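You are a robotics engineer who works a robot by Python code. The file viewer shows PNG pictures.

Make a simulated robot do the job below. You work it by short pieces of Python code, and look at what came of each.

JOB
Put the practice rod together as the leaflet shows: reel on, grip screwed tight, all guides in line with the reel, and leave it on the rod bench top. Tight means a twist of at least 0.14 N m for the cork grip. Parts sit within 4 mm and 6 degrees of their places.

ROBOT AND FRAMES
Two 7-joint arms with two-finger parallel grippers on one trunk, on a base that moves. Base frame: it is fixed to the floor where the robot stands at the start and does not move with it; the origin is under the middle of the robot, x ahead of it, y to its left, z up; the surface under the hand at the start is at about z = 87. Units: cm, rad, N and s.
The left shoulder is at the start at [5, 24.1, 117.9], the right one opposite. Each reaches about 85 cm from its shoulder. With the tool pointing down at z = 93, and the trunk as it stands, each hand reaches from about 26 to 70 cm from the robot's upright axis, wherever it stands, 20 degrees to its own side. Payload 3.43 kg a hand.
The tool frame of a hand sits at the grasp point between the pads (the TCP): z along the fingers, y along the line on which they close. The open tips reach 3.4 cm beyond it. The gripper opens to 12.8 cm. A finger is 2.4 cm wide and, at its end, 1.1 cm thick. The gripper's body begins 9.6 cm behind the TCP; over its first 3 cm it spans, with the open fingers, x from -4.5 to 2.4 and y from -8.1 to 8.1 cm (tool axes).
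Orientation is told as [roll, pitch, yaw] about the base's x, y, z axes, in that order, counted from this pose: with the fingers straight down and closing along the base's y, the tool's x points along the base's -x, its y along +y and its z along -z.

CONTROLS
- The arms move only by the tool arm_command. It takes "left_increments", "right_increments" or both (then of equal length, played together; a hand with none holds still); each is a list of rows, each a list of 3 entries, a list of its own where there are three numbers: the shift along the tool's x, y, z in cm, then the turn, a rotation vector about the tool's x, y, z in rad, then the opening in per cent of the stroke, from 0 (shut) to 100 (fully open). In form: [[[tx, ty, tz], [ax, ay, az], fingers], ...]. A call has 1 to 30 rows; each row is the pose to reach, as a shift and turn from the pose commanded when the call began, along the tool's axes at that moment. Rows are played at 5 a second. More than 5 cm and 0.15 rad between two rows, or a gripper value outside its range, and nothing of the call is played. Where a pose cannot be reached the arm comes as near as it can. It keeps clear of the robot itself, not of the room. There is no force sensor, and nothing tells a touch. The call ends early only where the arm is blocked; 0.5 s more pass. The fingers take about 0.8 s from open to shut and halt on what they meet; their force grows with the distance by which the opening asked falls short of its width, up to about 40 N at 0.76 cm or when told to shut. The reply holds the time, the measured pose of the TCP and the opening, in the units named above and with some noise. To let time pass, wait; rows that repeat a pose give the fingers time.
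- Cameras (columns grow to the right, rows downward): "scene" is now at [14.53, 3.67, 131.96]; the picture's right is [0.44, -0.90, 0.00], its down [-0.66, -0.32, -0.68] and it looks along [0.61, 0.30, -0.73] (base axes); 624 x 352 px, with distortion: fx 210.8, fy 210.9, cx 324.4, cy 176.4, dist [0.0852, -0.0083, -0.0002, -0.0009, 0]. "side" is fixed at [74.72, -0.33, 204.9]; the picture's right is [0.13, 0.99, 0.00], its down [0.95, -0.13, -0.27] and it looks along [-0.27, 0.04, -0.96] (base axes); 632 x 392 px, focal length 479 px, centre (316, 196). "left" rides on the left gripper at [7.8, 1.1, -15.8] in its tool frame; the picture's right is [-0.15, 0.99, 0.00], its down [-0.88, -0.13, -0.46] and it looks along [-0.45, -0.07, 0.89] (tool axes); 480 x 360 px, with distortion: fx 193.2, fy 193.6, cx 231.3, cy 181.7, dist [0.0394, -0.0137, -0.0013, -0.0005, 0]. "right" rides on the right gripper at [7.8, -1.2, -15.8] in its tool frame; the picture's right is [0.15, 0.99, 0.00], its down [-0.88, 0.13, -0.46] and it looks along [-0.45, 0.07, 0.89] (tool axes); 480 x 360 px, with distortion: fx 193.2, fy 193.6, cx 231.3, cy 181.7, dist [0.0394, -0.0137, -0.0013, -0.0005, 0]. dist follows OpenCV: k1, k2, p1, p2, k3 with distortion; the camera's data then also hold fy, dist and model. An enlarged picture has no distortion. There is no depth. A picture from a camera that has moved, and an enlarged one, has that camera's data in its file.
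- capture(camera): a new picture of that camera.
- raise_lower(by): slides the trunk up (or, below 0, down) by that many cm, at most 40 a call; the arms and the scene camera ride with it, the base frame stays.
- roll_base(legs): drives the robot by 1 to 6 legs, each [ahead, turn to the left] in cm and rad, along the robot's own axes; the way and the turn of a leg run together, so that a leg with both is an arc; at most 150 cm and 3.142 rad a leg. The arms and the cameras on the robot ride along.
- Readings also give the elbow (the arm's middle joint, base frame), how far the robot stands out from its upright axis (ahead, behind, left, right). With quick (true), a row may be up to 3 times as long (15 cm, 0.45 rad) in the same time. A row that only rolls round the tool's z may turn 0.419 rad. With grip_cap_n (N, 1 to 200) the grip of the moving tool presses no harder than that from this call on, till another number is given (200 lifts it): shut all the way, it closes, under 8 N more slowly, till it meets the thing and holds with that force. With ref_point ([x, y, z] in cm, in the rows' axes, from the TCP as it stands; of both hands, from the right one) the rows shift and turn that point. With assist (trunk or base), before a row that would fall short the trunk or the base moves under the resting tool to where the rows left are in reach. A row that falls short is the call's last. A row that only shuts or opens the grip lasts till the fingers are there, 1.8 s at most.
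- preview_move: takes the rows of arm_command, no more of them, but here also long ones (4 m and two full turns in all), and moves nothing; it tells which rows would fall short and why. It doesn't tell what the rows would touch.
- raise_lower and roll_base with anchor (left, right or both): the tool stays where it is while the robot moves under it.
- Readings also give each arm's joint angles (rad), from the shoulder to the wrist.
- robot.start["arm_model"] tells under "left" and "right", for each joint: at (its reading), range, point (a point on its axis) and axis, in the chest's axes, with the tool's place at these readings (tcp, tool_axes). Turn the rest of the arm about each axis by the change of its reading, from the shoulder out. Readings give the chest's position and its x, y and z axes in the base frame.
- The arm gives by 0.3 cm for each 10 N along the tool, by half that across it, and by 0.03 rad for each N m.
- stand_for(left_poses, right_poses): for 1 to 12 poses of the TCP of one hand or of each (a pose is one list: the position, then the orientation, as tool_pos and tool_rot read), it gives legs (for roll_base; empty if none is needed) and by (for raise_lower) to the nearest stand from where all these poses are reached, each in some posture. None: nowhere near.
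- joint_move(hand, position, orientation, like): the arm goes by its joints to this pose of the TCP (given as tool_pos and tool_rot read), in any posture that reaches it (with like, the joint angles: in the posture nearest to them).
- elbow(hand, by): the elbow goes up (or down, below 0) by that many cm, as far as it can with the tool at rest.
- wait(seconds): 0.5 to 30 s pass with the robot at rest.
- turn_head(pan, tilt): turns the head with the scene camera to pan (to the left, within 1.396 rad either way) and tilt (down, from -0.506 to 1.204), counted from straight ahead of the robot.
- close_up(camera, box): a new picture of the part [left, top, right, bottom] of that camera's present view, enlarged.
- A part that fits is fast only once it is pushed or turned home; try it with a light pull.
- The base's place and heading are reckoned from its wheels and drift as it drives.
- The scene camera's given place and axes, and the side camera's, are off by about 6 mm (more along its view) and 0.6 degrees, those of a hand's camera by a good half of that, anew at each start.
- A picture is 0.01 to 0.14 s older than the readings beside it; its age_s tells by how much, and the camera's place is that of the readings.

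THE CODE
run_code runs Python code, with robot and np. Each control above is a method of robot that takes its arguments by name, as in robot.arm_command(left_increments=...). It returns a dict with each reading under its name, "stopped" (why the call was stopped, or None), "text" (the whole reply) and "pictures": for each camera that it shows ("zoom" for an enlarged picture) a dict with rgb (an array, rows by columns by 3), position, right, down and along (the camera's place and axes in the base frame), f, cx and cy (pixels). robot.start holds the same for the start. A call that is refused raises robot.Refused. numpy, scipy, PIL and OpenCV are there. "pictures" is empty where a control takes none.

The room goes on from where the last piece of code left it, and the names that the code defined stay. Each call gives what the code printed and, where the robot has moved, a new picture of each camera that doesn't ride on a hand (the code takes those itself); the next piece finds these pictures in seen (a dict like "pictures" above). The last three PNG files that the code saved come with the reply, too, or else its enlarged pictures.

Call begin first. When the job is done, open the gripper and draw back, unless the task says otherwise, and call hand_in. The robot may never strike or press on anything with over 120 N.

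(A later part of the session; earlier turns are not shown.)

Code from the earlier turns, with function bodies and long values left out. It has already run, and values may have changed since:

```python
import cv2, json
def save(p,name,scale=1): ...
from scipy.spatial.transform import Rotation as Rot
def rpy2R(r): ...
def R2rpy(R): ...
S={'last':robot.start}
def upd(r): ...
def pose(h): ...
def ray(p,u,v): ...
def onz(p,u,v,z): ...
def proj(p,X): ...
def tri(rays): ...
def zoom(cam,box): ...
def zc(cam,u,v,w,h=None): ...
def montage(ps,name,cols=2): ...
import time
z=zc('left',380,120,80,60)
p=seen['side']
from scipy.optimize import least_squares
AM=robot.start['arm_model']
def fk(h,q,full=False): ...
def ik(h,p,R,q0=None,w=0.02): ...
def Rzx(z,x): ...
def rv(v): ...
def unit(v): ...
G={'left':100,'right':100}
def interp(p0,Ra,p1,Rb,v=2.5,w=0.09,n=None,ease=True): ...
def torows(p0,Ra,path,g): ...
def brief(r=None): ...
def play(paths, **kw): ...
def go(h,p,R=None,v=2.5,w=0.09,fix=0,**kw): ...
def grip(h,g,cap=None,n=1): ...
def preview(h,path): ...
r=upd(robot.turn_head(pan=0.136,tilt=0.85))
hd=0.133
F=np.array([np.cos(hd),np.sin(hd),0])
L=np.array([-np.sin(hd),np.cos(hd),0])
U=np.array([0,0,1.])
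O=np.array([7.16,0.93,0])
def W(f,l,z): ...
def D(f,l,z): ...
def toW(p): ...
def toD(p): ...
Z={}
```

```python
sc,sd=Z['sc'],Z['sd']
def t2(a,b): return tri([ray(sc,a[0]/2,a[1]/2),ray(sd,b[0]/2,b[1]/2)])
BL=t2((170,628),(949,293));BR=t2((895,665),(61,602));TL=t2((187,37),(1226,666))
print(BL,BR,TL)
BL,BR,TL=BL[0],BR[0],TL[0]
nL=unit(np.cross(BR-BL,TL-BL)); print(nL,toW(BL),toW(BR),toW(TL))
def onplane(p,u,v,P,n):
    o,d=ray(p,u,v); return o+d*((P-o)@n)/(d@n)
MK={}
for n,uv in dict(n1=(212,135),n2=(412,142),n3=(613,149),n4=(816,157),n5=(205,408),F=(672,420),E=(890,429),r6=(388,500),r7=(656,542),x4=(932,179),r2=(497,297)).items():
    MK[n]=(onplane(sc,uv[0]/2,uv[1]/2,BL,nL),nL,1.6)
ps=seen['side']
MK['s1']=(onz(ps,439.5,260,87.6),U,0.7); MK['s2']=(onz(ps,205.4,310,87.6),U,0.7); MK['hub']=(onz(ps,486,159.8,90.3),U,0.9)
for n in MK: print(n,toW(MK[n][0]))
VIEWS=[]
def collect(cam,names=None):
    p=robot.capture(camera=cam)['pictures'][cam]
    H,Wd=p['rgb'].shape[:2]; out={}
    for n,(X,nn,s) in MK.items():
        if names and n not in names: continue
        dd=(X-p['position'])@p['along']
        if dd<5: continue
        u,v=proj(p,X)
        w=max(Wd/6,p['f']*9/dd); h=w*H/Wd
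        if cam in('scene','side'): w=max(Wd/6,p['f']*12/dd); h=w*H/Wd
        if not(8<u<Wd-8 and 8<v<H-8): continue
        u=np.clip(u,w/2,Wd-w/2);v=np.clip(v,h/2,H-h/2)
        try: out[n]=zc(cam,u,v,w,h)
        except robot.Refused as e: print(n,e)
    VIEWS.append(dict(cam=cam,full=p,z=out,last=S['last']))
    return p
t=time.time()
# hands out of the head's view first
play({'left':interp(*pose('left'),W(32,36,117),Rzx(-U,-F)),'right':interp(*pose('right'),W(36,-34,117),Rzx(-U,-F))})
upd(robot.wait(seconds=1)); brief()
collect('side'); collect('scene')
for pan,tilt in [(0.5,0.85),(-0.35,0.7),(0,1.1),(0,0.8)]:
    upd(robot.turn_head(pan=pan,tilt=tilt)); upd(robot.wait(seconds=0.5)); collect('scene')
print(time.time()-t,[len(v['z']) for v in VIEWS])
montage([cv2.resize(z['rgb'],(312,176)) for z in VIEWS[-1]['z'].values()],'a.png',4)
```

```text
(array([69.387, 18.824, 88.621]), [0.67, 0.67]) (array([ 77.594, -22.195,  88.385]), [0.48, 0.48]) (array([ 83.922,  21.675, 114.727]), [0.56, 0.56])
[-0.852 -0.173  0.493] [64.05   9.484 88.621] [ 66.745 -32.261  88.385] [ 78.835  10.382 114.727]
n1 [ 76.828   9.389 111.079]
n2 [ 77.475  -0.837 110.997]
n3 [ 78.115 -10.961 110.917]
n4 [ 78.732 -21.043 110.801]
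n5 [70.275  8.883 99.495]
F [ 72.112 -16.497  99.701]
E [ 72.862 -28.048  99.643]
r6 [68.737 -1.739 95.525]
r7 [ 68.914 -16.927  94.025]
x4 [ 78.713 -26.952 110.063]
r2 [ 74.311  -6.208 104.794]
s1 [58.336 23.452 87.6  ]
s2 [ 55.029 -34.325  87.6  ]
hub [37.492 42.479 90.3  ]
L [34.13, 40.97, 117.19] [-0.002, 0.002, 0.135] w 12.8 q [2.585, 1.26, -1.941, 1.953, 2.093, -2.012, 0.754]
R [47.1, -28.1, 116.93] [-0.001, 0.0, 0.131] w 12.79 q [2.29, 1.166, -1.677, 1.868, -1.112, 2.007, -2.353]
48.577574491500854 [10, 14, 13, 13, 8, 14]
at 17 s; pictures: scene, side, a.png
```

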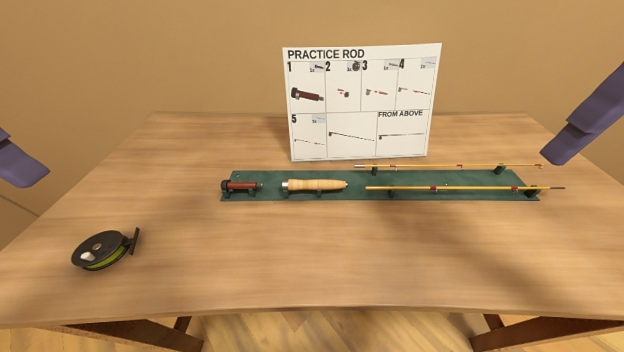

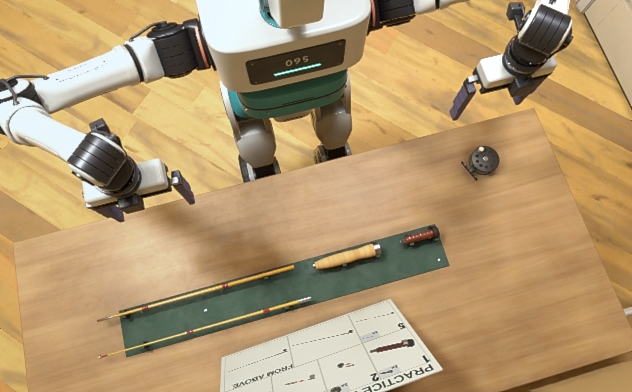

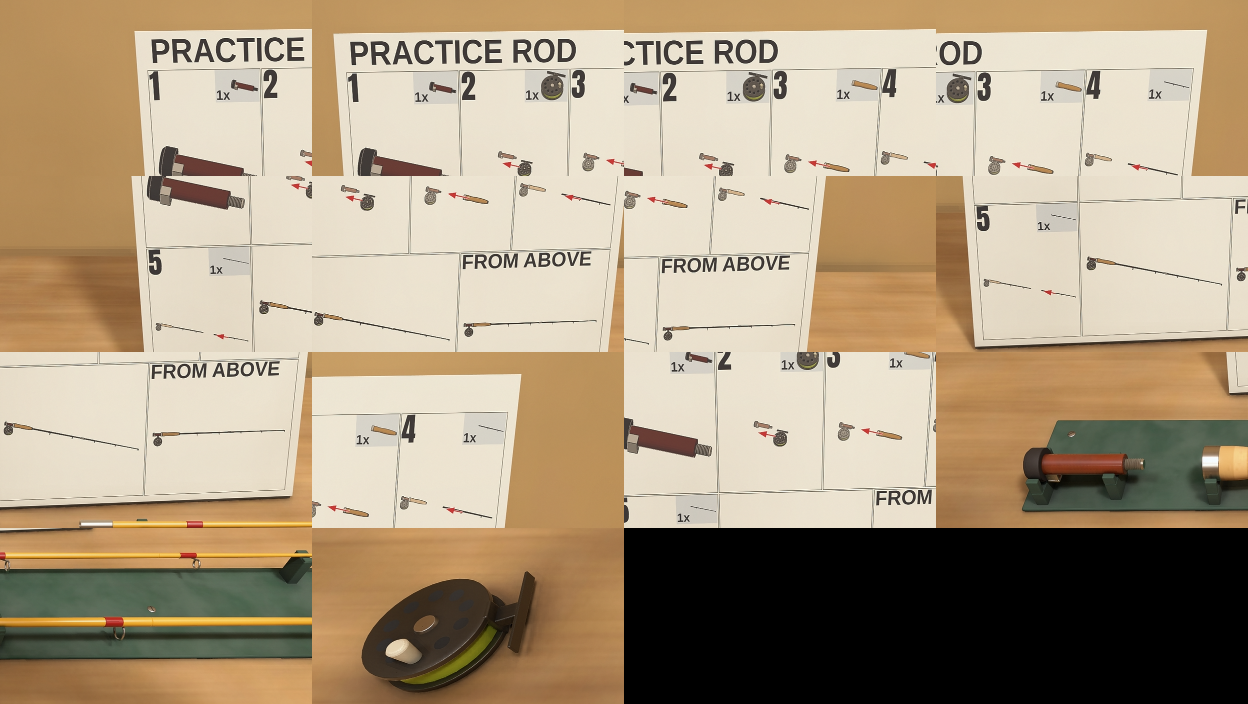

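```python
def ori(pitch=0,yaw=0,roll=0,spin=0):
    # degrees: lean of the fingers forward, then to the left(roll), then yaw about up; spin about the tool's z
    R=Rzx(-U,-F); R=rv(-L*np.radians(pitch))@R; R=rv(F*np.radians(roll))@R; R=rv(U*np.radians(yaw))@R
    return R@rv([0,0,np.radians(spin)])
posesL=[(W(36,36,104),ori(10,0)),(W(44,25,104),ori(40,-10)),(W(50,10,105),ori(55,-10)),(W(46,12,104),ori(40,-10,0,-50)),(W(50,24,102),ori(5,70)),(W(44,32,103),ori(15,30,15)),(W(48,14,104),ori(25,-40)),(W(42,30,110),ori(45,-25,0,-20))]
q=None
for p,R in posesL:
    q,e=ik('left',p,R,q); print(q,round(e,2))
posesR=[(W(44,-28,104),ori(20,0)),(W(46,-22,106),ori(45,10)),(W(50,-10,105),ori(55,10)),(W(46,-10,104),ori(40,10,0,50)),(W(50,-24,102),ori(5,-70)),(W(46,-5,103),ori(15,-20,30)),(W(48,0,104),ori(25,50)),(W(42,-30,110),ori(45,25,0,20))]
q=None
for p,R in posesR:
    q,e=ik('right',p,R,q); print(q,round(e,2))
for p,R in posesL:
    ok=go('left',p,R); upd(robot.wait(seconds=1.0)); collect('left'); print(ok,toW(pose('left')[0]),len(VIEWS[-1]['z']))
    if not ok: break
brief()
montage([v['full'] for v in VIEWS[6:]],'a.png',3)
```

```text
[ 2.406  1.455 -2.1    2.214  1.705 -1.631  0.744] 0.0
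[ 2.22   1.288 -2.085  2.441  1.163 -1.129  1.083] 0.0
[ 1.938  0.683 -1.922  2.315  0.704 -1.269  1.696] 0.0
[ 1.883  0.77  -1.731  2.317  1.078 -1.343  2.337] 0.0
[ 1.803  0.743 -1.659  1.616  1.669 -1.676  2.087] 0.0
[ 1.904  0.939 -1.745  1.956  1.505 -1.827  1.452] 0.0
[ 1.76   0.871 -1.548  1.998  1.563 -1.278  0.458] 0.0
[ 1.851  1.645 -1.474  2.362  1.582 -1.1    0.691] 0.0
[ 2.029  1.166 -1.797  2.159 -1.605  1.442 -2.152] 0.0
[ 1.957  1.203 -1.781  2.427 -2.078  1.198 -1.966] 0.0
[ 1.783  0.723 -1.764  2.317 -2.463  1.346 -1.55 ] 0.0
[ 1.705  0.707 -1.546  2.292 -2.111  1.482 -0.831] 0.0
[ 1.664  0.745 -1.464  1.616 -1.57   1.781 -1.053] 0.0
[ 1.547  0.702 -1.376  2.115 -1.863  1.285 -1.281] 0.0
[ 1.63   0.462 -1.403  1.81  -1.676  1.36  -2.649] 0.01
[ 1.725  1.651 -1.354  2.359 -1.553  1.089 -2.459] 0.0
True [ 36.04   36.059 103.66 ] 7
True [ 43.8    24.912 104.12 ] 12
True [ 50.118   9.992 105.23 ] 12
True [ 46.054  11.898 103.66 ] 9
True [ 50.033  24.068 102.18 ] 3
True [ 43.833  31.869 102.96 ] 4
True [ 48.068  14.131 103.96 ] 13
True [ 41.866  29.983 110.04 ] 13
L [44.68, 36.2, 110.04] [-0.331, -0.724, 0.174] w 12.8 q [1.902, 1.644, -1.522, 2.36, 1.585, -1.105, 0.689]
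R [47.08, -28.09, 116.93] [-0.001, 0.0, 0.131] w 12.79 q [2.288, 1.168, -1.677, 1.871, -1.114, 2.005, -2.351]
at 45 s; pictures: scene, side, a.png
```

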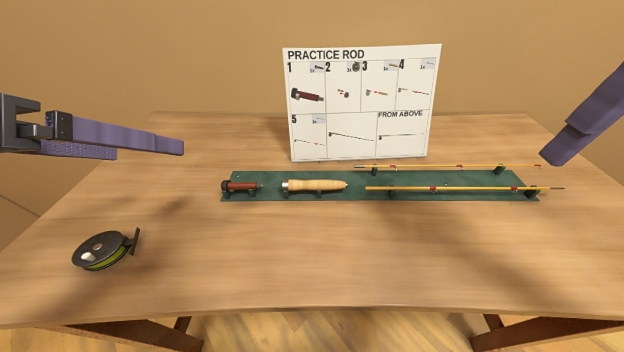

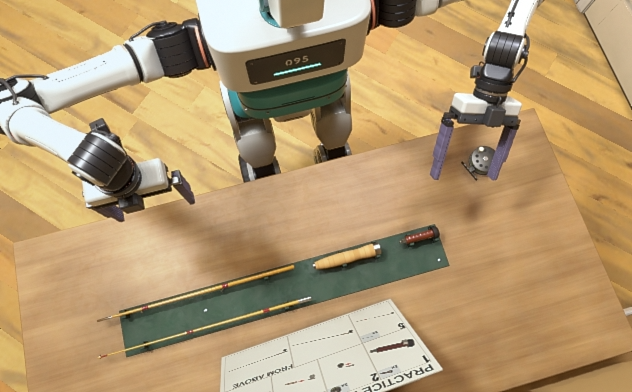

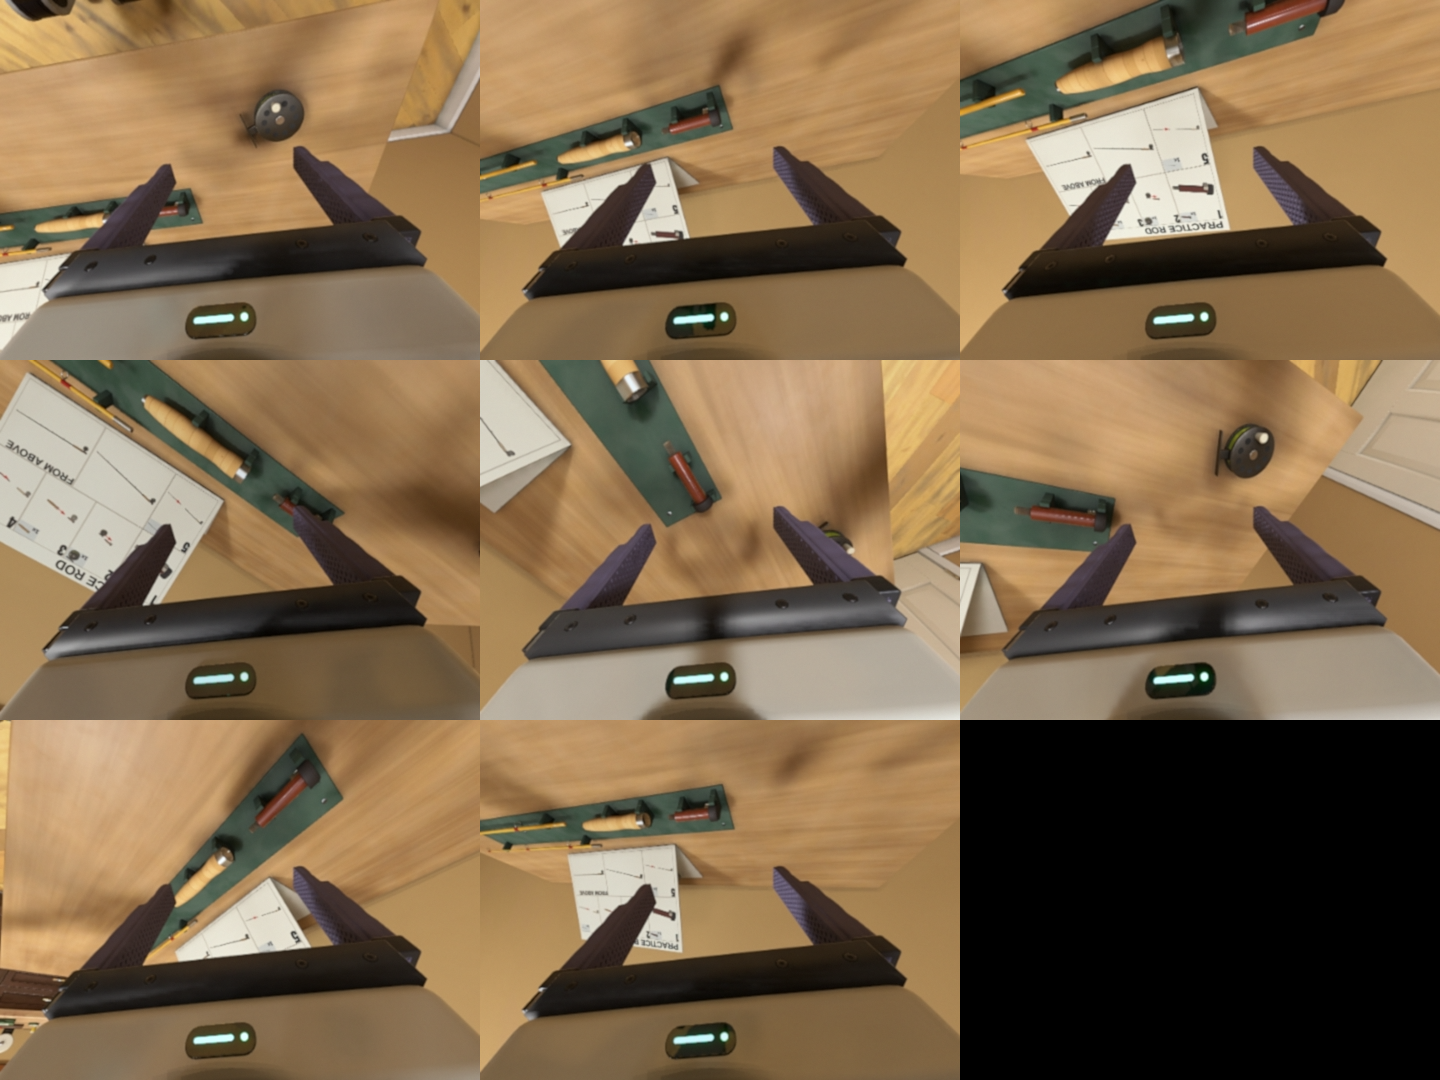

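```python
n0=len(VIEWS)
for p,R in posesR:
    ok=go('right',p,R); upd(robot.wait(seconds=1.0)); collect('right'); print(ok,toW(pose('right')[0]),len(VIEWS[-1]['z']))
    if not ok: break
brief()
montage([v['full'] for v in VIEWS[n0:]],'a.png',3)
```

```text
True [ 44.197 -27.928 104.11 ] 13
True [ 45.932 -22.046 105.92 ] 13
True [ 50.294  -9.957 105.06 ] 12
True [ 45.731  -9.972 103.96 ] 12
True [ 50.094 -24.116 102.05 ] 5
True [ 45.838  -4.801 103.05 ] 11
True [ 48.172  -0.028 104.   ] 7
True [ 41.963 -30.07  110.11 ] 13
L [44.67, 36.21, 110.01] [-0.332, -0.727, 0.174] w 12.8 q [1.909, 1.641, -1.515, 2.354, 1.595, -1.117, 0.688]
R [52.74, -23.31, 110.11] [0.322, -0.724, 0.101] w 12.79 q [1.709, 1.644, -1.318, 2.354, -1.541, 1.108, -2.459]
at 74 s; pictures: scene, side, a.png
```

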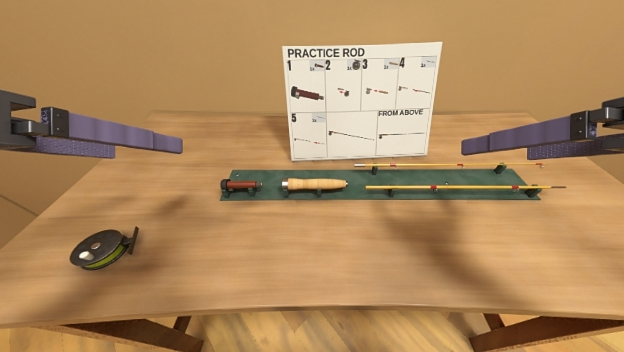

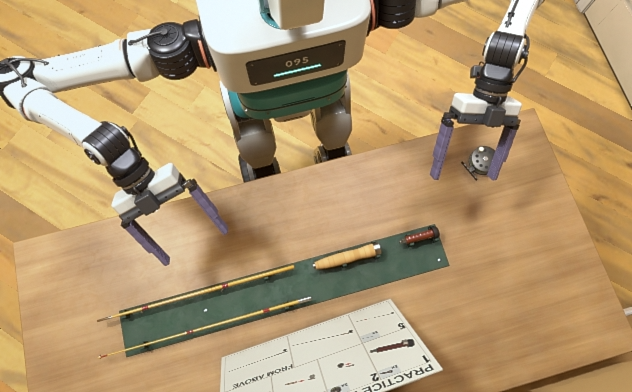

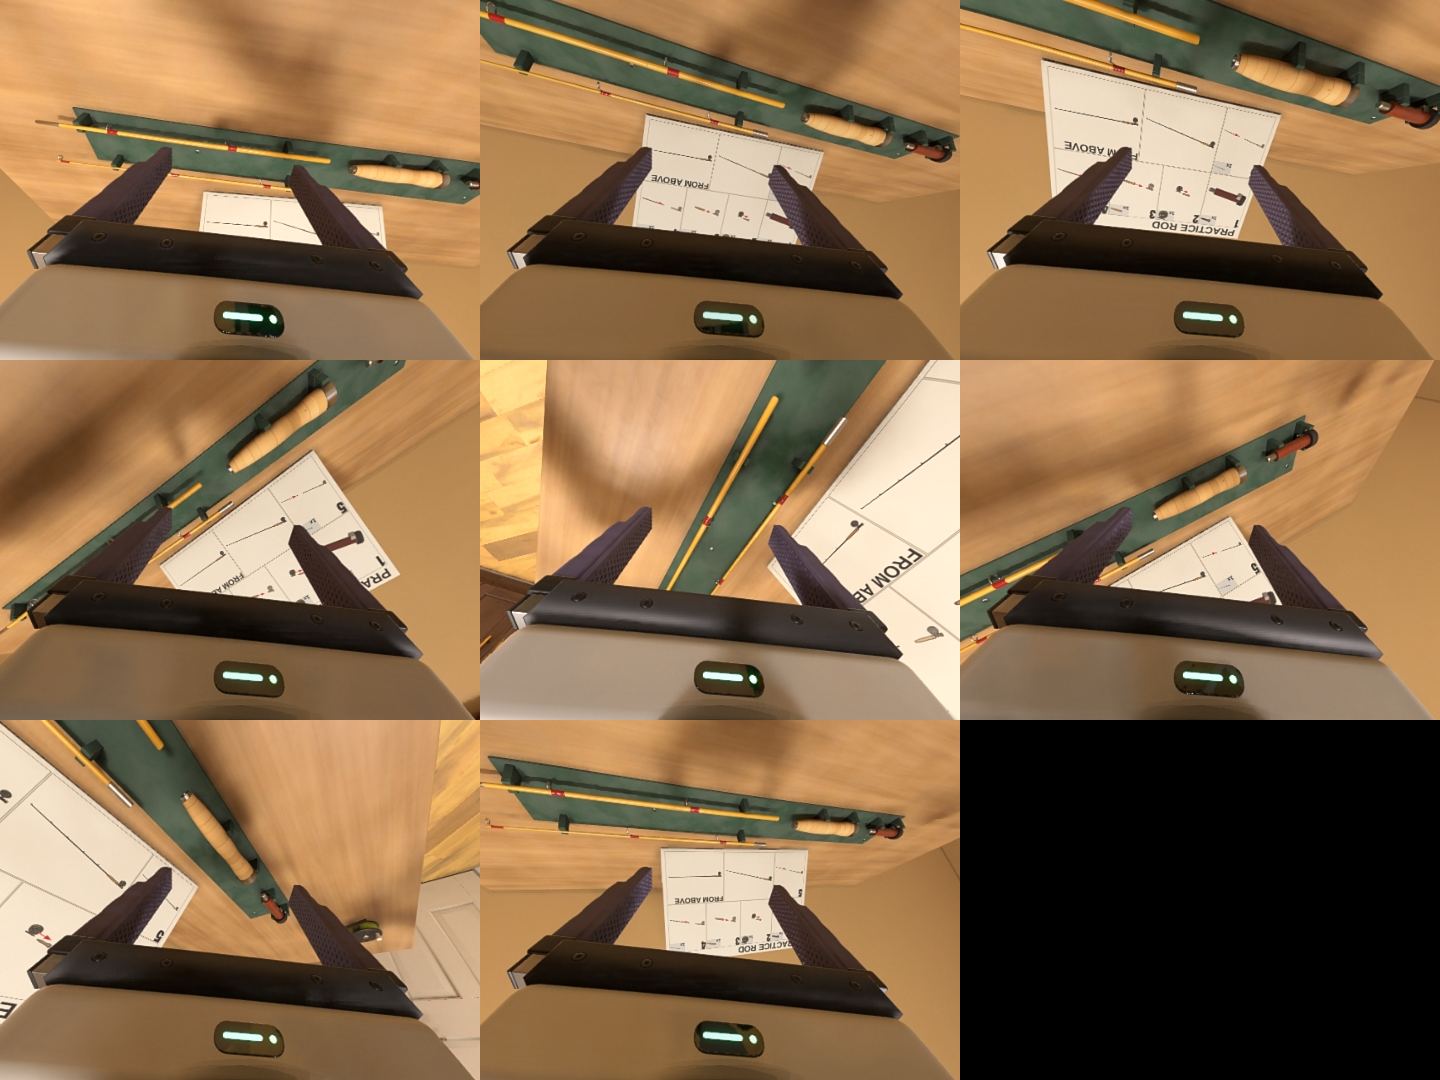

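```python
def projN(p,X):
    X=np.asarray(X,float)-np.array(p['position'])
    c=X@np.c_[p['right'],p['down'],p['along']]
    return np.stack([p['cx']+p['f']*c[...,0]/c[...,2],p['cy']+p['f']*c[...,1]/c[...,2]],-1)
def basis(n):
    e1=unit(-L-n*(-L@n)); return e1,np.cross(e1,n)
def ortho(p,X,e1,e2,s,res=0.04,s2=None):
    s2=s if s2 is None else s2
    k=int(round(s/res));k2=int(round(s2/res));a,b=np.meshgrid(np.arange(-k,k+1)*res,np.arange(-k2,k2+1)*res)
    uv=projN(p,X+a[...,None]*e1+b[...,None]*e2).astype(np.float32)
    return cv2.remap(np.asarray(p['rgb']),uv[...,0],uv[...,1],cv2.INTER_LINEAR,borderMode=cv2.BORDER_CONSTANT)
CAL={c:np.zeros(6) for c in('scene','side','left','right')}
def corr(p,cam,c=None):
    c=CAL[cam] if c is None else c
    M=np.c_[p['right'],p['down'],p['along']]; q=dict(p)
    q['position']=np.array(p['position'])+M@c[:3]; M2=M@rv(c[3:])
    q['right'],q['down'],q['along']=M2[:,0],M2[:,1],M2[:,2]; return q
def gray(i,n):
    return i[...,0].astype(np.float32) if n in('s1','s2','hub') else i.astype(np.float32).mean(-1)
def match(search=2.5,thr=0.7):
    obs=[];tiles=[]
    for n,(X,nn,s) in MK.items():
        e1,e2=basis(nn); ri=0 if n in('s1','s2','hub') else 5
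        ref=corr(VIEWS[ri]['z'][n],VIEWS[ri]['cam'])
        Xr=X
        if ri==0:
            big=gray(ortho(ref,X,e1,e2,2.0),n); k=int(round(2.0/.04)); rr=0.42 if n!='hub' else 0.52
            yy,xx=np.mgrid[-18:19,-18:19]; T=(np.hypot(xx,yy)*.04<rr).astype(np.float32)
            m=cv2.matchTemplate(big,T,cv2.TM_CCOEFF_NORMED)
            if n=='hub': m[np.hypot(*(np.mgrid[:m.shape[0],:m.shape[1]]-m.shape[0]/2))*.04>1.0]=-1
            j,i=np.unravel_index(m.argmax(),m.shape); Xr=X+((i+18-k)*e1+(j+18-k)*e2)*.04
            T=cv2.GaussianBlur(T,(0,0),1)
        else: T=cv2.GaussianBlur(gray(ortho(ref,X,e1,e2,s),n),(0,0),1)
        for vi,v in enumerate(VIEWS):
            if n not in v['z']: continue
            p=corr(v['z'][n],v['cam']); im=ortho(p,Xr,e1,e2,s+search)
            m=cv2.matchTemplate(cv2.GaussianBlur(gray(im,n),(0,0),1),T,cv2.TM_CCOEFF_NORMED)
            j,i=np.unravel_index(m.argmax(),m.shape)
            if m[j,i]<(thr if ri else thr-0.08) or min(i,j)==0 or i==m.shape[1]-1 or j==m.shape[0]-1: continue
            di=0.5*(m[j,i-1]-m[j,i+1])/(m[j,i-1]-2*m[j,i]+m[j,i+1]);dj=0.5*(m[j-1,i]-m[j+1,i])/(m[j-1,i]-2*m[j,i]+m[j+1,i])
            c=(m.shape[0]-1)/2; Y=Xr+((i+di-c)*e1+(j+dj-c)*e2)*.04
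            obs.append((vi,n,projN(p,Y),m[j,i]))
    return obs
cams=['scene','side','left','right'];names=list(MK)
def ba(obs):
    def res(x):
        C={c:x[6*i:6*i+6] for i,c in enumerate(cams)};P={n:x[24+3*i:27+3*i] for i,n in enumerate(names)}
        out=[]
        for vi,n,uv,_ in obs:
            p=corr(VIEWS[vi]['z'][n],VIEWS[vi]['cam'],C[VIEWS[vi]['cam']])
            d=(P[n]-p['position'])@p['along']
            out+=list((projN(p,P[n])-uv)*d/p['f'])
        pri=[x[6*i:6*i+6]/np.array([1,1,1,.02,.02,.02])*0.02 for i in range(4)]
        return np.r_[out,np.concatenate(pri)]
    x0=np.r_[np.concatenate([CAL[c] for c in cams]),np.concatenate([MK[n][0] for n in names])]
    s=least_squares(res,x0,loss='cauchy',f_scale=0.08,x_scale=np.r_[np.tile([1,1,1,.02,.02,.02],4),np.ones(3*len(names))])
    for i,c in enumerate(cams): CAL[c]=s.x[6*i:6*i+6]
    for i,n in enumerate(names): MK[n]=(s.x[24+3*i:27+3*i],)+MK[n][1:]
    return np.linalg.norm(s.fun[:2*len(obs)].reshape(-1,2),axis=1)
obs=match(); e=ba(obs); print(len(obs),np.median(e),(e>0.3).sum())
obs=match(0.8); e=ba(obs); print(len(obs),np.median(e),(e>0.3).sum())
for c in cams: print(c,CAL[c][:3],np.degrees(CAL[c][3:]))
for n in names: print(n,toW(MK[n][0]))
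for vi in range(len(VIEWS)):
    ee=[round(x,2) for x,o in zip(e,obs) if o[0]==vi]; print(vi,VIEWS[vi]['cam'],[float(x) for x in ee])
```

```text
153 0.021580972831416884 4
151 0.021865954368737506 0
scene [0.125 0.302 0.798] [-0.524  0.416 -0.122]
side [-0.434 -0.173 -0.043] [ 0.072  0.358 -0.375]
left [-0.194 -0.062 -0.213] [-0.248  0.162 -0.368]
right [-0.129 -0.191 -0.31 ] [ 0.002 -0.057  0.277]
n1 [ 76.603   8.866 109.808]
n2 [ 77.277  -1.317 109.778]
n3 [ 77.973 -11.406 109.733]
n4 [ 78.594 -21.476 109.655]
n5 [70.014  8.283 98.346]
F [ 71.884 -16.993  98.623]
E [ 72.622 -28.532  98.644]
r6 [68.463 -2.292 94.457]
r7 [ 68.629 -17.466  93.002]
x4 [ 78.572 -27.373 108.946]
r2 [ 74.093  -6.69  103.651]
s1 [57.951 24.097 87.498]
s2 [ 55.045 -33.874  87.353]
hub [36.481 43.333 89.835]
0 side [0.01, 0.02, 0.02, 0.02, 0.03, 0.02, 0.01, 0.02, 0.0, 0.01]
1 scene [0.02, 0.0, 0.01, 0.01, 0.01, 0.01, 0.01, 0.0, 0.02, 0.01, 0.01, 0.02, 0.02, 0.01]
2 scene [0.02, 0.01, 0.02, 0.01, 0.0, 0.0, 0.02, 0.01, 0.01, 0.01, 0.03, 0.04, 0.03]
3 scene [0.01, 0.02, 0.03, 0.03, 0.02, 0.03, 0.03, 0.02, 0.03, 0.03, 0.02, 0.01, 0.02]
4 scene [0.01, 0.02, 0.01, 0.01, 0.02, 0.03, 0.04]
5 scene [0.01, 0.0, 0.01, 0.01, 0.01, 0.01, 0.02, 0.0, 0.02, 0.0, 0.0, 0.03, 0.01, 0.0]
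6 left [0.04, 0.12, 0.14]
7 left [0.11, 0.17, 0.19, 0.08]
8 left [0.02, 0.0, 0.02, 0.03, 0.05, 0.04, 0.05, 0.03, 0.02]
9 left [0.07, 0.06, 0.01, 0.04, 0.01, 0.05]
10 left [0.13]
11 left [0.14, 0.04]
12 left [0.03, 0.01, 0.08]
13 left [0.02, 0.02, 0.01, 0.01, 0.01, 0.01, 0.01, 0.01, 0.04]
14 right [0.08, 0.05, 0.08]
15 right [0.01, 0.03, 0.03, 0.01, 0.16]
16 right [0.04, 0.03, 0.05, 0.01, 0.02, 0.03, 0.03, 0.1]
17 right [0.19, 0.2, 0.18, 0.18, 0.18, 0.17]
18 right [0.06, 0.05, 0.14]
19 right [0.01, 0.07, 0.06]
20 right [0.02, 0.02, 0.04, 0.08]
21 right [0.06, 0.04, 0.02, 0.04, 0.02, 0.03, 0.03, 0.01, 0.02, 0.05, 0.02]
at 74 s; pictures: none, as the robot has not moved
```

```python
import pickle
pickle.dump(dict(CAL=CAL,MK=MK),open('cal.pkl','wb'))
def cap(cam): return corr(robot.capture(camera=cam)['pictures'][cam],cam)
def Zm(cam,X,size,full=None):
    p=full or cap(cam); H,Wd=p['rgb'].shape[:2]
    dd=(np.array(X)-p['position'])@p['along']; u,v=proj(p,X)
    w=min(Wd,max(Wd/9,p['f']*size/dd)); h=w*H/Wd
    u=np.clip(u,w/2,Wd-w/2);v=np.clip(v,h/2,H-h/2)
    return corr(zc(cam,u,v,w,h),cam)
def gridview(p,X,e1,e2,s1,s2,res=0.0125,step=1.0,gain=1.0):
    im=ortho(p,np.array(X,float),e1,e2,s1,res,s2).copy(); H,Wd=im.shape[:2]
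    if gain!=1: im=(255*(im/255.)**(1/gain)).astype(np.uint8)
    ov=im.copy()
    for t in np.arange(-int(s1/step),int(s1/step)+1)*step:
        x=int(round((Wd-1)/2+t/res)); cv2.line(ov,(x,0),(x,H),(0,255,255) if t==0 else (255,255,255),1)
    for t in np.arange(-int(s2/step),int(s2/step)+1)*step:
        y=int(round((H-1)/2+t/res)); cv2.line(ov,(0,y),(Wd,y),(0,255,255) if t==0 else (255,255,255),1)
    im=cv2.addWeighted(im,0.7,ov,0.3,0)
    for t in np.arange(-int(s1/step),int(s1/step)+1)*step: cv2.putText(im,'%g'%t,(int((Wd-1)/2+t/res)+2,12),0,0.4,(0,255,255),1)
    for t in np.arange(-int(s2/step),int(s2/step)+1)*step: cv2.putText(im,'%g'%t,(2,int((H-1)/2+t/res)-2),0,0.4,(0,255,255),1)
    return im
def axview(cam,X,a,s1,s2,res=0.0125,gain=1.0,p=None):
    # view rectified on the plane through the axis (X,a) that faces the camera; rows grow along e2
    p=p or Zm(cam,X,max(2*s1,2*s2)*1.25); d=unit(np.array(X)-p['position']); e2=unit(np.cross(d,a))
    return gridview(p,X,a,e2,s1,s2,res,gain=gain),e2
go('left',W(34,24,118),ori(45,-20)); upd(robot.wait(seconds=0.5))
Xs=W(51.2,20.5,90.7); Xg=W(51.3,1,90.7)
ims=[]
for cam in('side','scene'):
    im,e2=axview(cam,Xs,-L,6,3,0.01,1.3); ims.append(im); print(cam,toD(e2))
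montage(ims,'a.png',1)
ims=[]
for cam in('side','scene'):
    im,e2=axview(cam,Xg,-L,10,3,0.015,1.1); ims.append(im); print(cam,toD(e2))
montage(ims,'b.png',1)
hub=MK['hub'][0]
montage([gridview(Zm(c,hub,20),hub,-L,-F,7,6,0.02,gain=1.5) for c in('side','scene')],'c.png',2)
```

```text
side [-0.991  0.     0.133]
scene [-0.753  0.    -0.659]
side [-0.991 -0.     0.132]
scene [-0.752 -0.    -0.66 ]
at 76 s; pictures: scene, side, a.png, b.png, c.png
```

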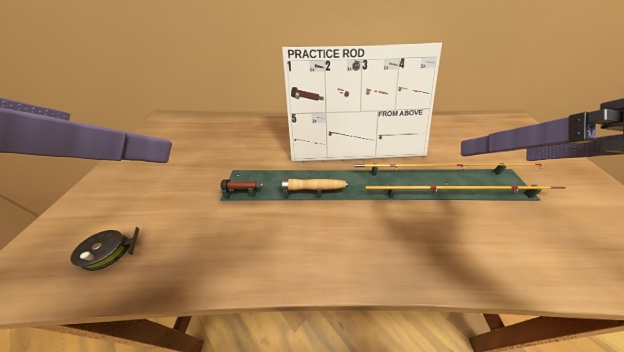

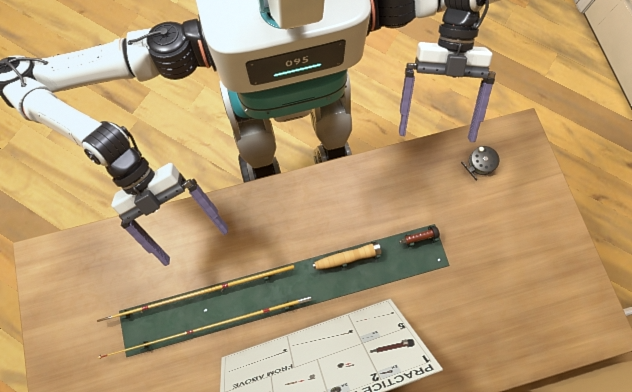

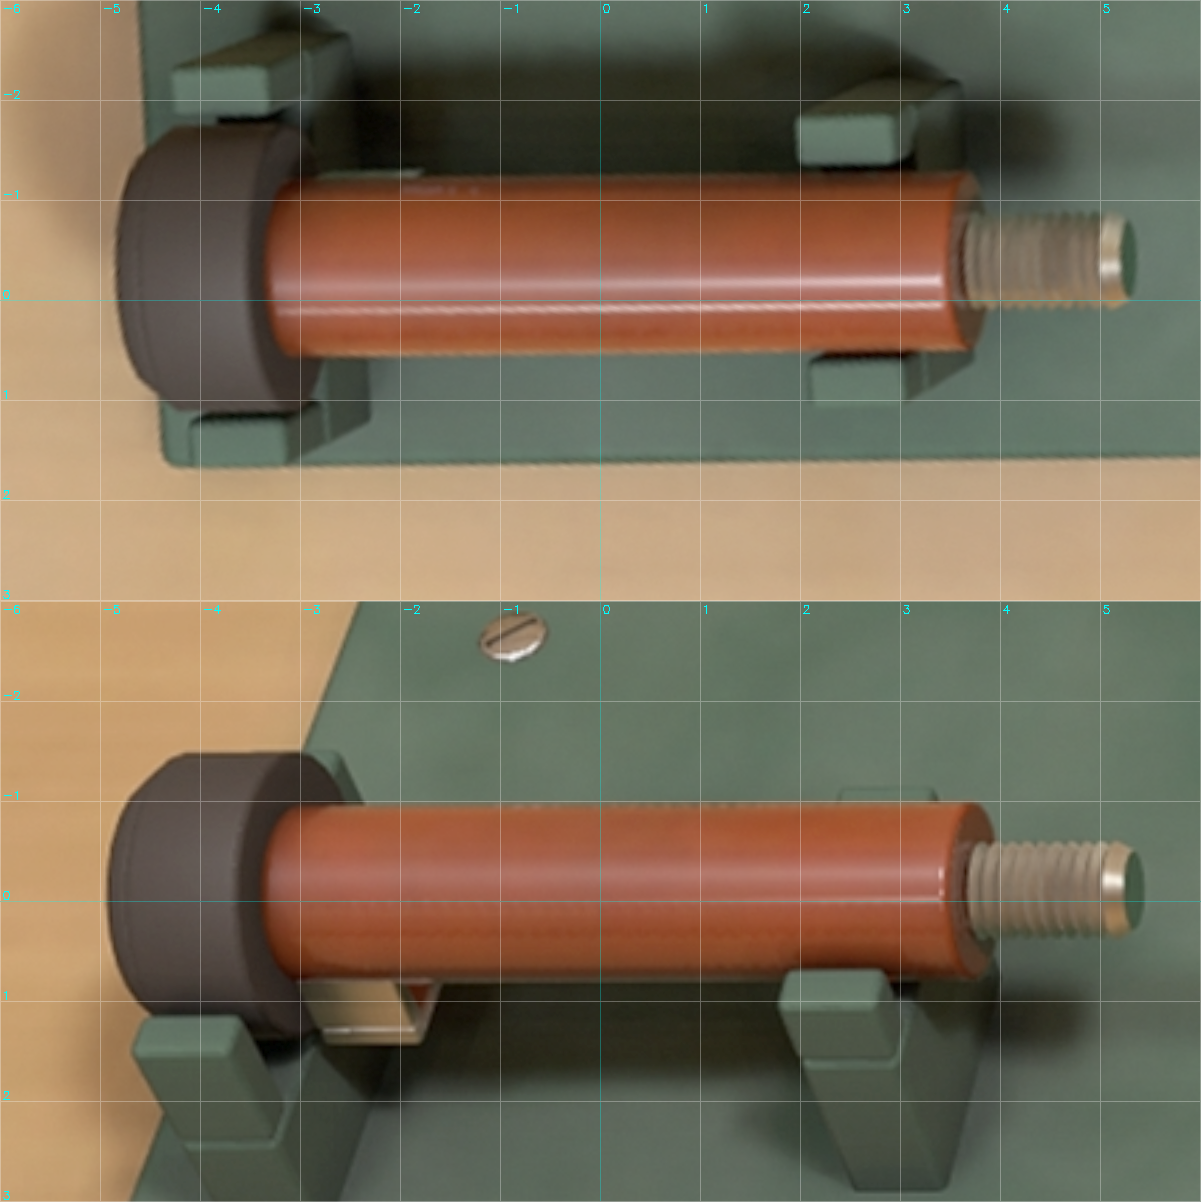

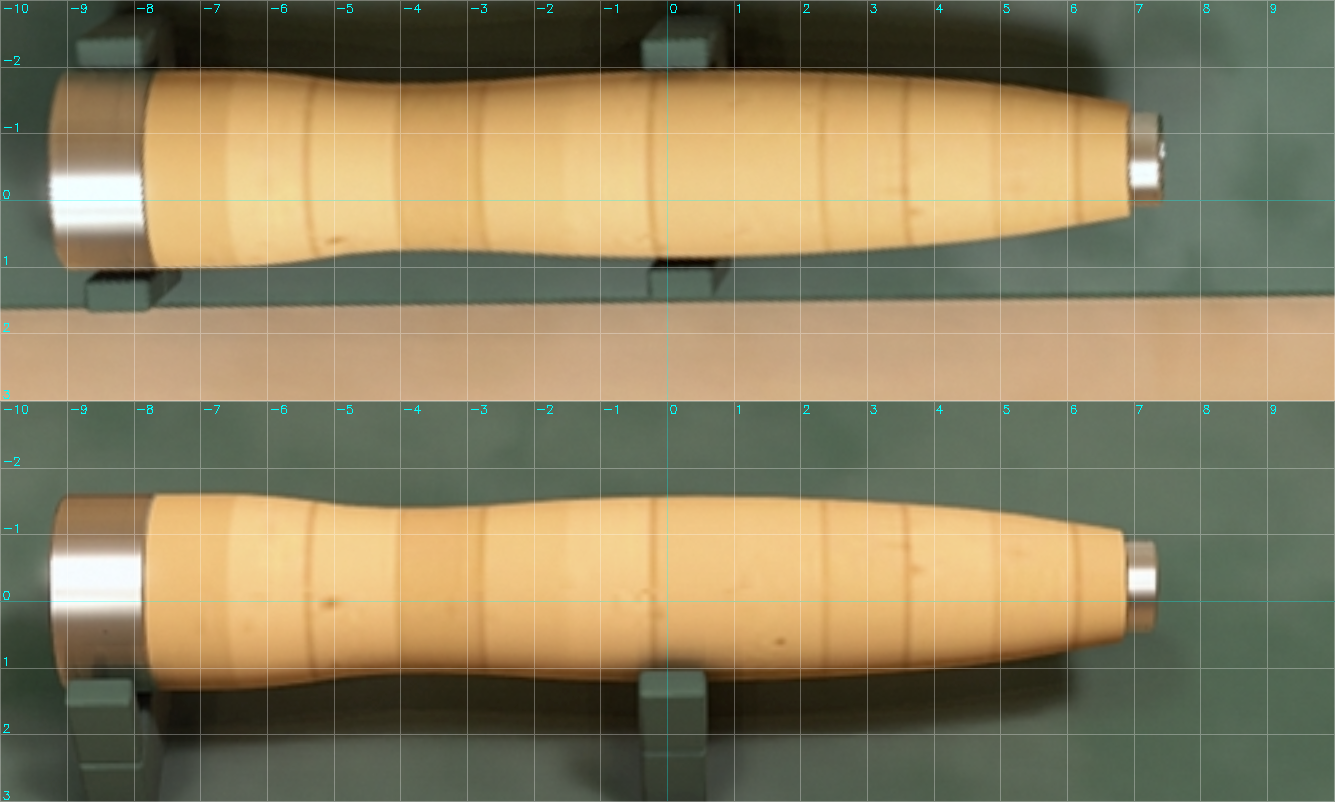

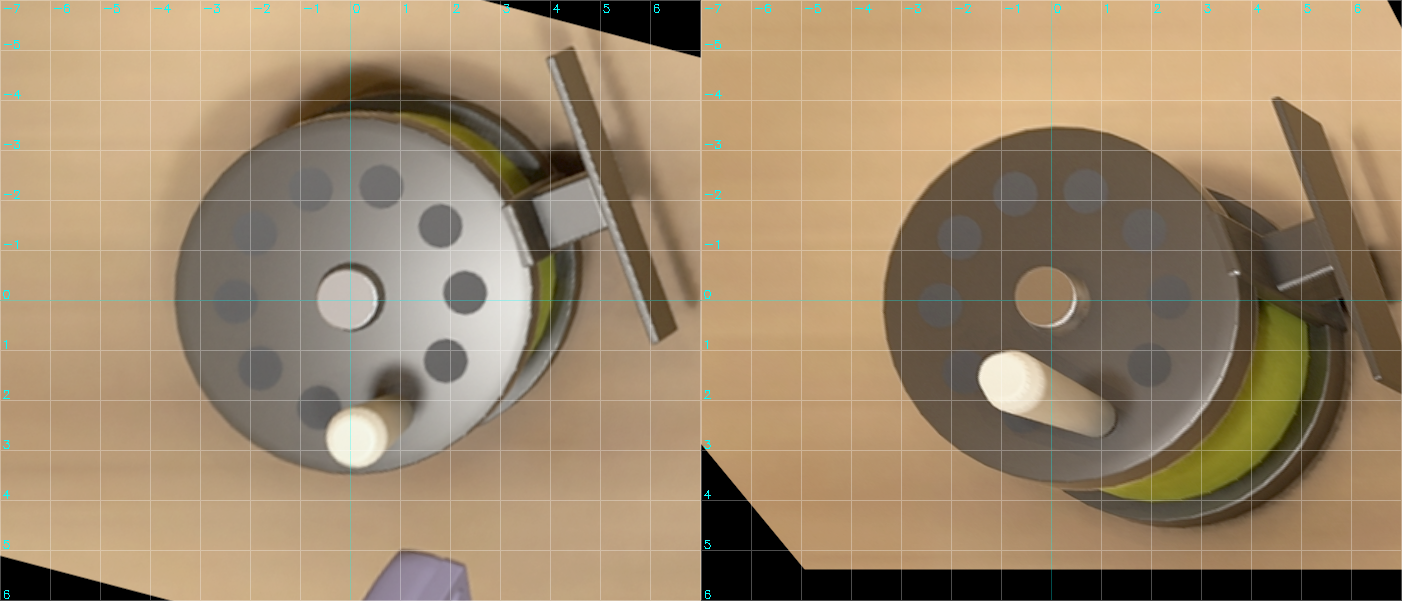

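```python
cs,cd=cap('scene'),cap('side')
def rthru(p,Y): return np.array(p['position']),unit(Y-p['position'])
def hp(px,py,off=0): return hub+(px-off-350)/50*(-L)+(py-300)/50*(-F)
for n,a,b in [('top out 1',(552,57),(1279,97)),('bot out 1',(572,46),(1321,124)),('top out 2',(658,343),(1382,378)),('hub',(347,299),(1045,296)),('knob',(356,438),(1010,381)),('dot',(465,292),(1169,297)),('dot2',(236,302),(940,305))]:
    X,e=tri([rthru(cd,hp(*a)),rthru(cs,hp(*b,701))]); print(n,toW(X),e)
fdir=unit(D(0.354,-0.935,0))
Rreel=Rzx(-U,fdir)
Preel=W(36.51,43.39,0)
q,e=ik('left',Preel+U*100,Rreel); print(q,e)
q,e=ik('left',Preel+U*90.8,Rreel,q); print(q,e)
q,e=ik('left',W(38,-2,90.8),ori(),q); print(q,e)
ok=go('left',Preel+U*104,ori(0,40)); ok=ok and go('left',Preel+U*97,Rreel,fix=2); brief()
p=cap('left'); save(p,'a.png',1.5)
print(toW(pose('left')[0]))
save({'rgb':gridview(Zm('left',hub,18),hub,-L,-F,7,6,0.02,gain=1.5)},'b.png')
```

```text
top out 1 [41.13  39.711 88.848] [0.01, 0.01]
bot out 1 [41.14  39.726 87.889] [0.0, 0.0]
top out 2 [35.364 37.569 88.876] [0.0, 0.0]
hub [36.519 43.358 89.92 ] [0.0, 0.0]
knob [34.154 42.502 91.371] [0.01, 0.01]
dot [36.605 41.093 89.709] [0.0, 0.0]
dot2 [36.421 45.65  89.751] [0.0, 0.0]
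[ 1.884  1.497 -1.71   1.958  1.658 -1.723  2.398] 0.0042747344406035385
[ 1.727  1.506 -1.847  1.969  1.533 -1.456  2.397] 0.0008199260278164518
[ 1.605  0.179 -1.714  1.748  1.58  -1.43   1.566] 0.004211056714375409
L [37.74, 48.64, 97.02] [-0.004, 0.001, 2.068] w 12.8 q [1.688, 1.51, -1.6, 1.974, 1.609, -1.644, 2.402]
R [52.74, -23.31, 110.11] [0.322, -0.724, 0.101] w 12.79 q [1.705, 1.646, -1.319, 2.356, -1.545, 1.103, -2.459]
[36.637 43.233 97.02 ]
at 85 s; pictures: scene, side, a.png, b.png
```

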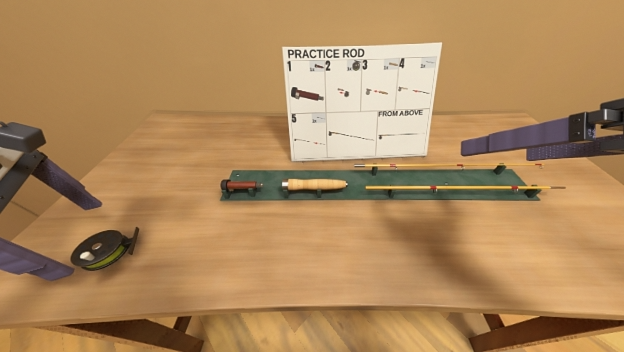

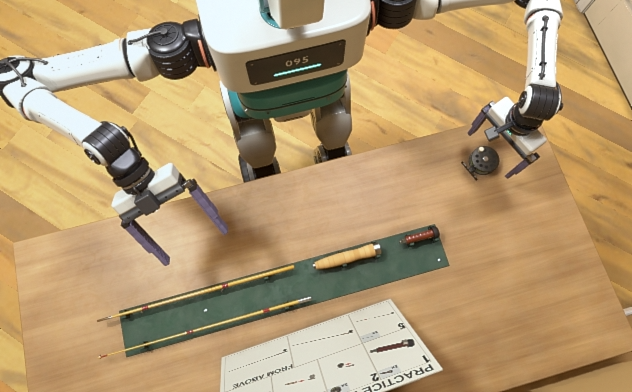

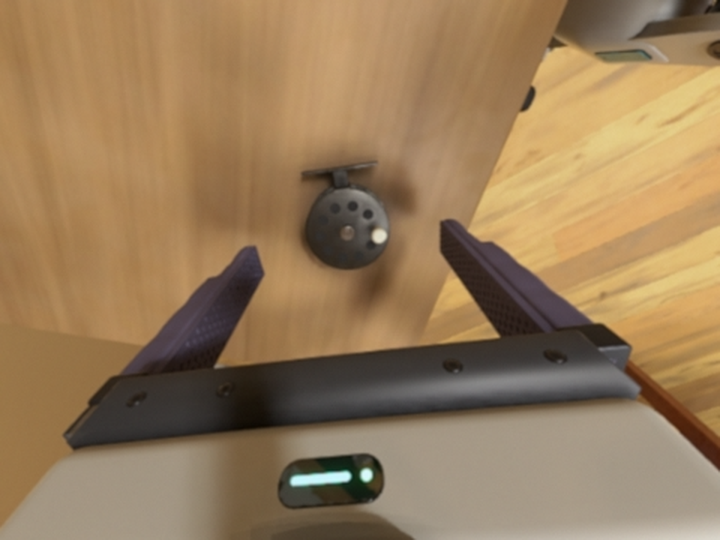

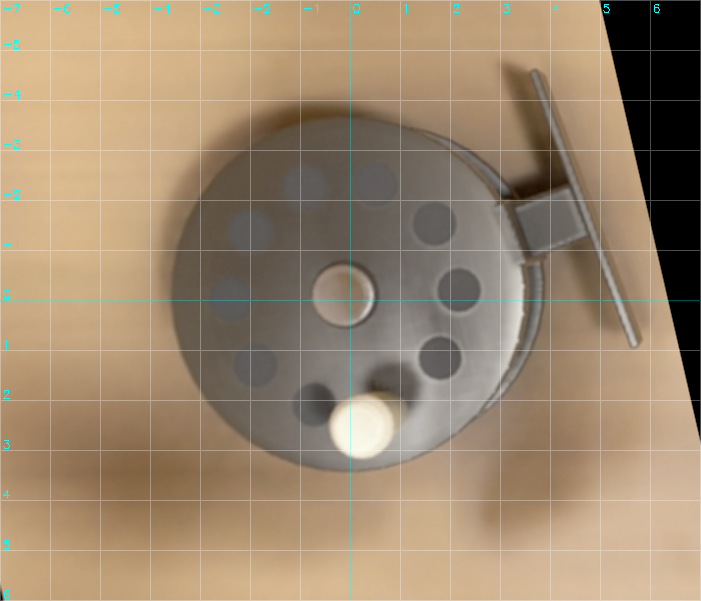

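```python
def rel(h,dp=(0,0,0),dr=(0,0,0),n=1,about=None,hold=0,**kw):
    # world-axes shift and turn, counted from the commanded pose
    p0,Ra=pose(h); dp=np.array(dp,float); dr=np.array(dr,float); c=p0 if about is None else np.array(about)
    path=[(c+rv(dr*i/n)@(p0-c)+dp*i/n,rv(dr*i/n)@Ra) for i in range(1,n+1)]
    return play({h:path+[path[-1]]*hold},**kw)
tgt=Preel+U*97
def err(h,p,R): 
    p0,Ra=pose(h); return toD(p0-p),np.degrees(toD(Rot.from_matrix(Ra@R.T).as_rotvec()))
upd(robot.wait(seconds=1)); print(err('left',tgt,Rreel))
for d in [(-0.1,0,0),(0,0.1,0),(0,0,0.1),(0,0,-0.1),(0.05,0,0),(0.05,0,0),(0.05,0,0),(-0.05,0,0),(-0.05,0,0),(-0.05,0,0),(0,0,0),(0,0,0)]:
    rel('left',D(*d)); a=err('left',tgt,Rreel); upd(robot.wait(seconds=1)); print(d,a[0],err('left',tgt,Rreel),S['last']['chest position'])
```

```text
(array([ 0.117, -0.155,  0.03 ]), array([ 0.028, -0.235,  0.13 ]))
(-0.1, 0, 0) [-0.058 -0.102 -0.12 ] (array([-0.058, -0.102, -0.12 ]), array([ 0.028, -0.235,  0.13 ])) [7.16, 0.96, 117.84]
(0, 0.1, 0) [-0.058 -0.102 -0.12 ] (array([-0.058, -0.102, -0.12 ]), array([ 0.028, -0.235,  0.13 ])) [7.16, 0.96, 117.84]
(0, 0, 0.1) [-0.141  0.031 -0.05 ] (array([-0.14 ,  0.041, -0.04 ]), array([ 0.028, -0.235,  0.13 ])) [7.16, 0.96, 117.84]
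(0, 0, -0.1) [-0.046 -0.012 -0.17 ] (array([-0.047, -0.022, -0.17 ]), array([ 0.028, -0.235,  0.13 ])) [7.16, 0.96, 117.84]
(0.05, 0, 0) [-0.047 -0.022 -0.17 ] (array([-0.047, -0.022, -0.17 ]), array([ 0.028, -0.235,  0.13 ])) [7.16, 0.96, 117.84]
(0.05, 0, 0) [ 0.016 -0.081 -0.06 ] (array([ 0.016, -0.081, -0.06 ]), array([ 0.028, -0.235,  0.13 ])) [7.16, 0.96, 117.84]
(0.05, 0, 0) [ 0.08   0.021 -0.14 ] (array([ 0.079,  0.011, -0.15 ]), array([ 0.028, -0.235,  0.13 ])) [7.16, 0.96, 117.84]
(-0.05, 0, 0) [ 0.079  0.011 -0.14 ] (array([ 0.08 ,  0.021, -0.14 ]), array([ 0.028, -0.235,  0.13 ])) [7.16, 0.96, 117.84]
(-0.05, 0, 0) [ 0.043 -0.176 -0.1  ] (array([ 0.043, -0.176, -0.11 ]), array([ 0.028, -0.235,  0.13 ])) [7.16, 0.96, 117.84]
(-0.05, 0, 0) [-0.008 -0.26  -0.06 ] (array([-0.008, -0.26 , -0.07 ]), array([ 0.028, -0.235,  0.13 ])) [7.16, 0.96, 117.84]
(0, 0, 0) [-0.008 -0.26  -0.07 ] (array([-0.008, -0.26 , -0.06 ]), array([ 0.028, -0.235,  0.13 ])) [7.16, 0.96, 117.84]
(0, 0, 0) [-0.008 -0.26  -0.06 ] (array([-0.008, -0.26 , -0.06 ]), array([ 0.028, -0.235,  0.13 ])) [7.16, 0.96, 117.84]
at 103 s; pictures: scene, side
```

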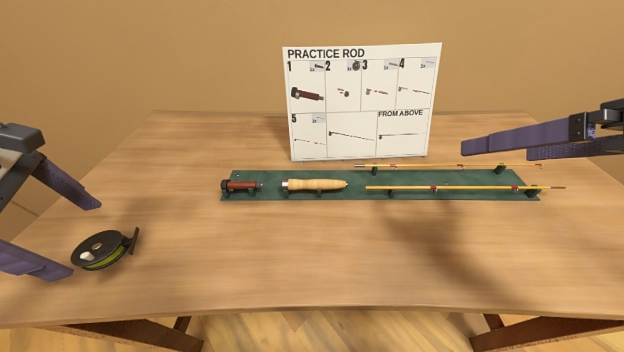

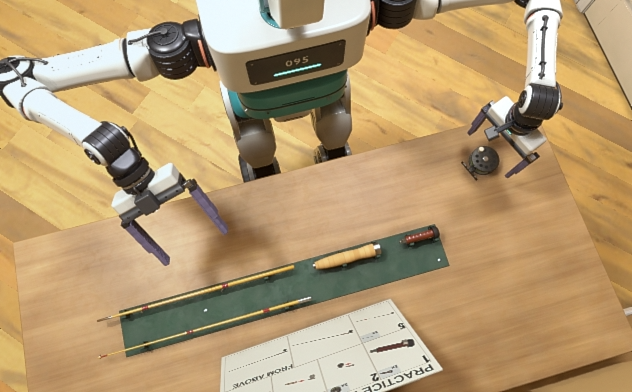

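```python
p=cap('left'); u,v=proj(p,hub); box=[u-45,v-34,u+45,v+34]
def shift(a,b):
    a=cv2.GaussianBlur(a['rgb'].astype(np.float32).mean(-1),(0,0),1.5);b=cv2.GaussianBlur(b['rgb'].astype(np.float32).mean(-1),(0,0),1.5)
    H,Wd=a.shape;T=a[H//2-90:H//2+90,Wd//2-90:Wd//2+90]
    m=cv2.matchTemplate(b,T,cv2.TM_CCOEFF_NORMED);j,i=np.unravel_index(m.argmax(),m.shape)
    di=0.5*(m[j,i-1]-m[j,i+1])/(m[j,i-1]-2*m[j,i]+m[j,i+1]);dj=0.5*(m[j-1,i]-m[j+1,i])/(m[j-1,i]-2*m[j,i]+m[j+1,i])
    return np.array([i+di-(Wd//2-90),j+dj-(H//2-90)])
z0=zoom('left',box); dd=(hub-z0['position'])@z0['along']; P0=pose('left')[0]; tot=np.zeros(3)
for d in [(0.05,0,0)]*4+[(-0.05,0,0)]*4+[(0,0.05,0)]*4+[(0,-0.05,0)]*4:
    rel('left',D(*d)); tot+=D(*d); z=zoom('left',box); s=-shift(z0,z)*dd/z['f']
    B=np.c_[z0['right'],z0['down']]
    print('cmd',tot@B,'seen',s,'read',(pose('left')[0]-P0)@B,'cam',(z['position']-z0['position'])@B, 'fk',(fk('left',S['last']['left_joint angles'])[0]-P0)@B)
```

```text
cmd [-0.049 -0.01 ] seen [-0.099  0.065] read [-0.022  0.309] cam [-0.213  0.034] fk [-0.171  0.262]
cmd [-0.098 -0.019] seen [-0.123  0.07 ] read [-0.013  0.313] cam [-0.209  0.026] fk [-0.158  0.257]
cmd [-0.146 -0.029] seen [-0.258 -0.05 ] read [-0.235  0.009] cam [-0.35  -0.116] fk [-0.264  0.099]
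cmd [-0.195 -0.039] seen [-0.25  -0.014] read [-0.224  0.055] cam [-0.336 -0.077] fk [-0.283  0.18 ]
cmd [-0.146 -0.029] seen [-0.246 -0.009] read [-0.224  0.055] cam [-0.339 -0.069] fk [-0.274  0.183]
cmd [-0.098 -0.019] seen [-0.169  0.008] read [-0.076  0.171] cam [-0.142 -0.013] fk [-0.176  0.235]
cmd [-0.049 -0.01 ] seen [-0.144  0.018] read [-0.076  0.171] cam [-0.152 -0.016] fk [-0.183  0.231]
cmd [-0.  0.] seen [-0.074  0.025] read [0.014 0.237] cam [-0.099  0.003] fk [-0.069  0.235]
cmd [-0.011  0.043] seen [-0.04  0.04] read [0.014 0.237] cam [-0.109 -0.   ] fk [-0.078  0.232]
cmd [-0.022  0.087] seen [-0.072  0.122] read [-0.007  0.185] cam [-0.131 -0.029] fk [-0.129  0.317]
cmd [-0.032  0.13 ] seen [-0.068  0.103] read [-0.007  0.18 ] cam [-0.122 -0.031] fk [-0.123  0.328]
cmd [-0.043  0.174] seen [-0.071  0.183] read [-0.066  0.372] cam [-0.191  0.091] fk [-0.131  0.381]
cmd [-0.032  0.13 ] seen [-0.087  0.227] read [-0.069  0.38 ] cam [-0.204  0.097] fk [-0.137  0.369]
cmd [-0.022  0.087] seen [-0.008  0.177] read [0.134 0.353] cam [-0.034  0.151] fk [0.018 0.351]
cmd [-0.011  0.043] seen [-0.047  0.147] read [0.054 0.414] cam [-0.098  0.033] fk [-0.07   0.362]
cmd [0. 0.] seen [-0.039  0.066] read [0.003 0.241] cam [-0.057 -0.13 ] fk [-0.079  0.265]
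at 109 s; pictures: scene, side, 435_zoom.png, 437_zoom.png, 439_zoom.png
```

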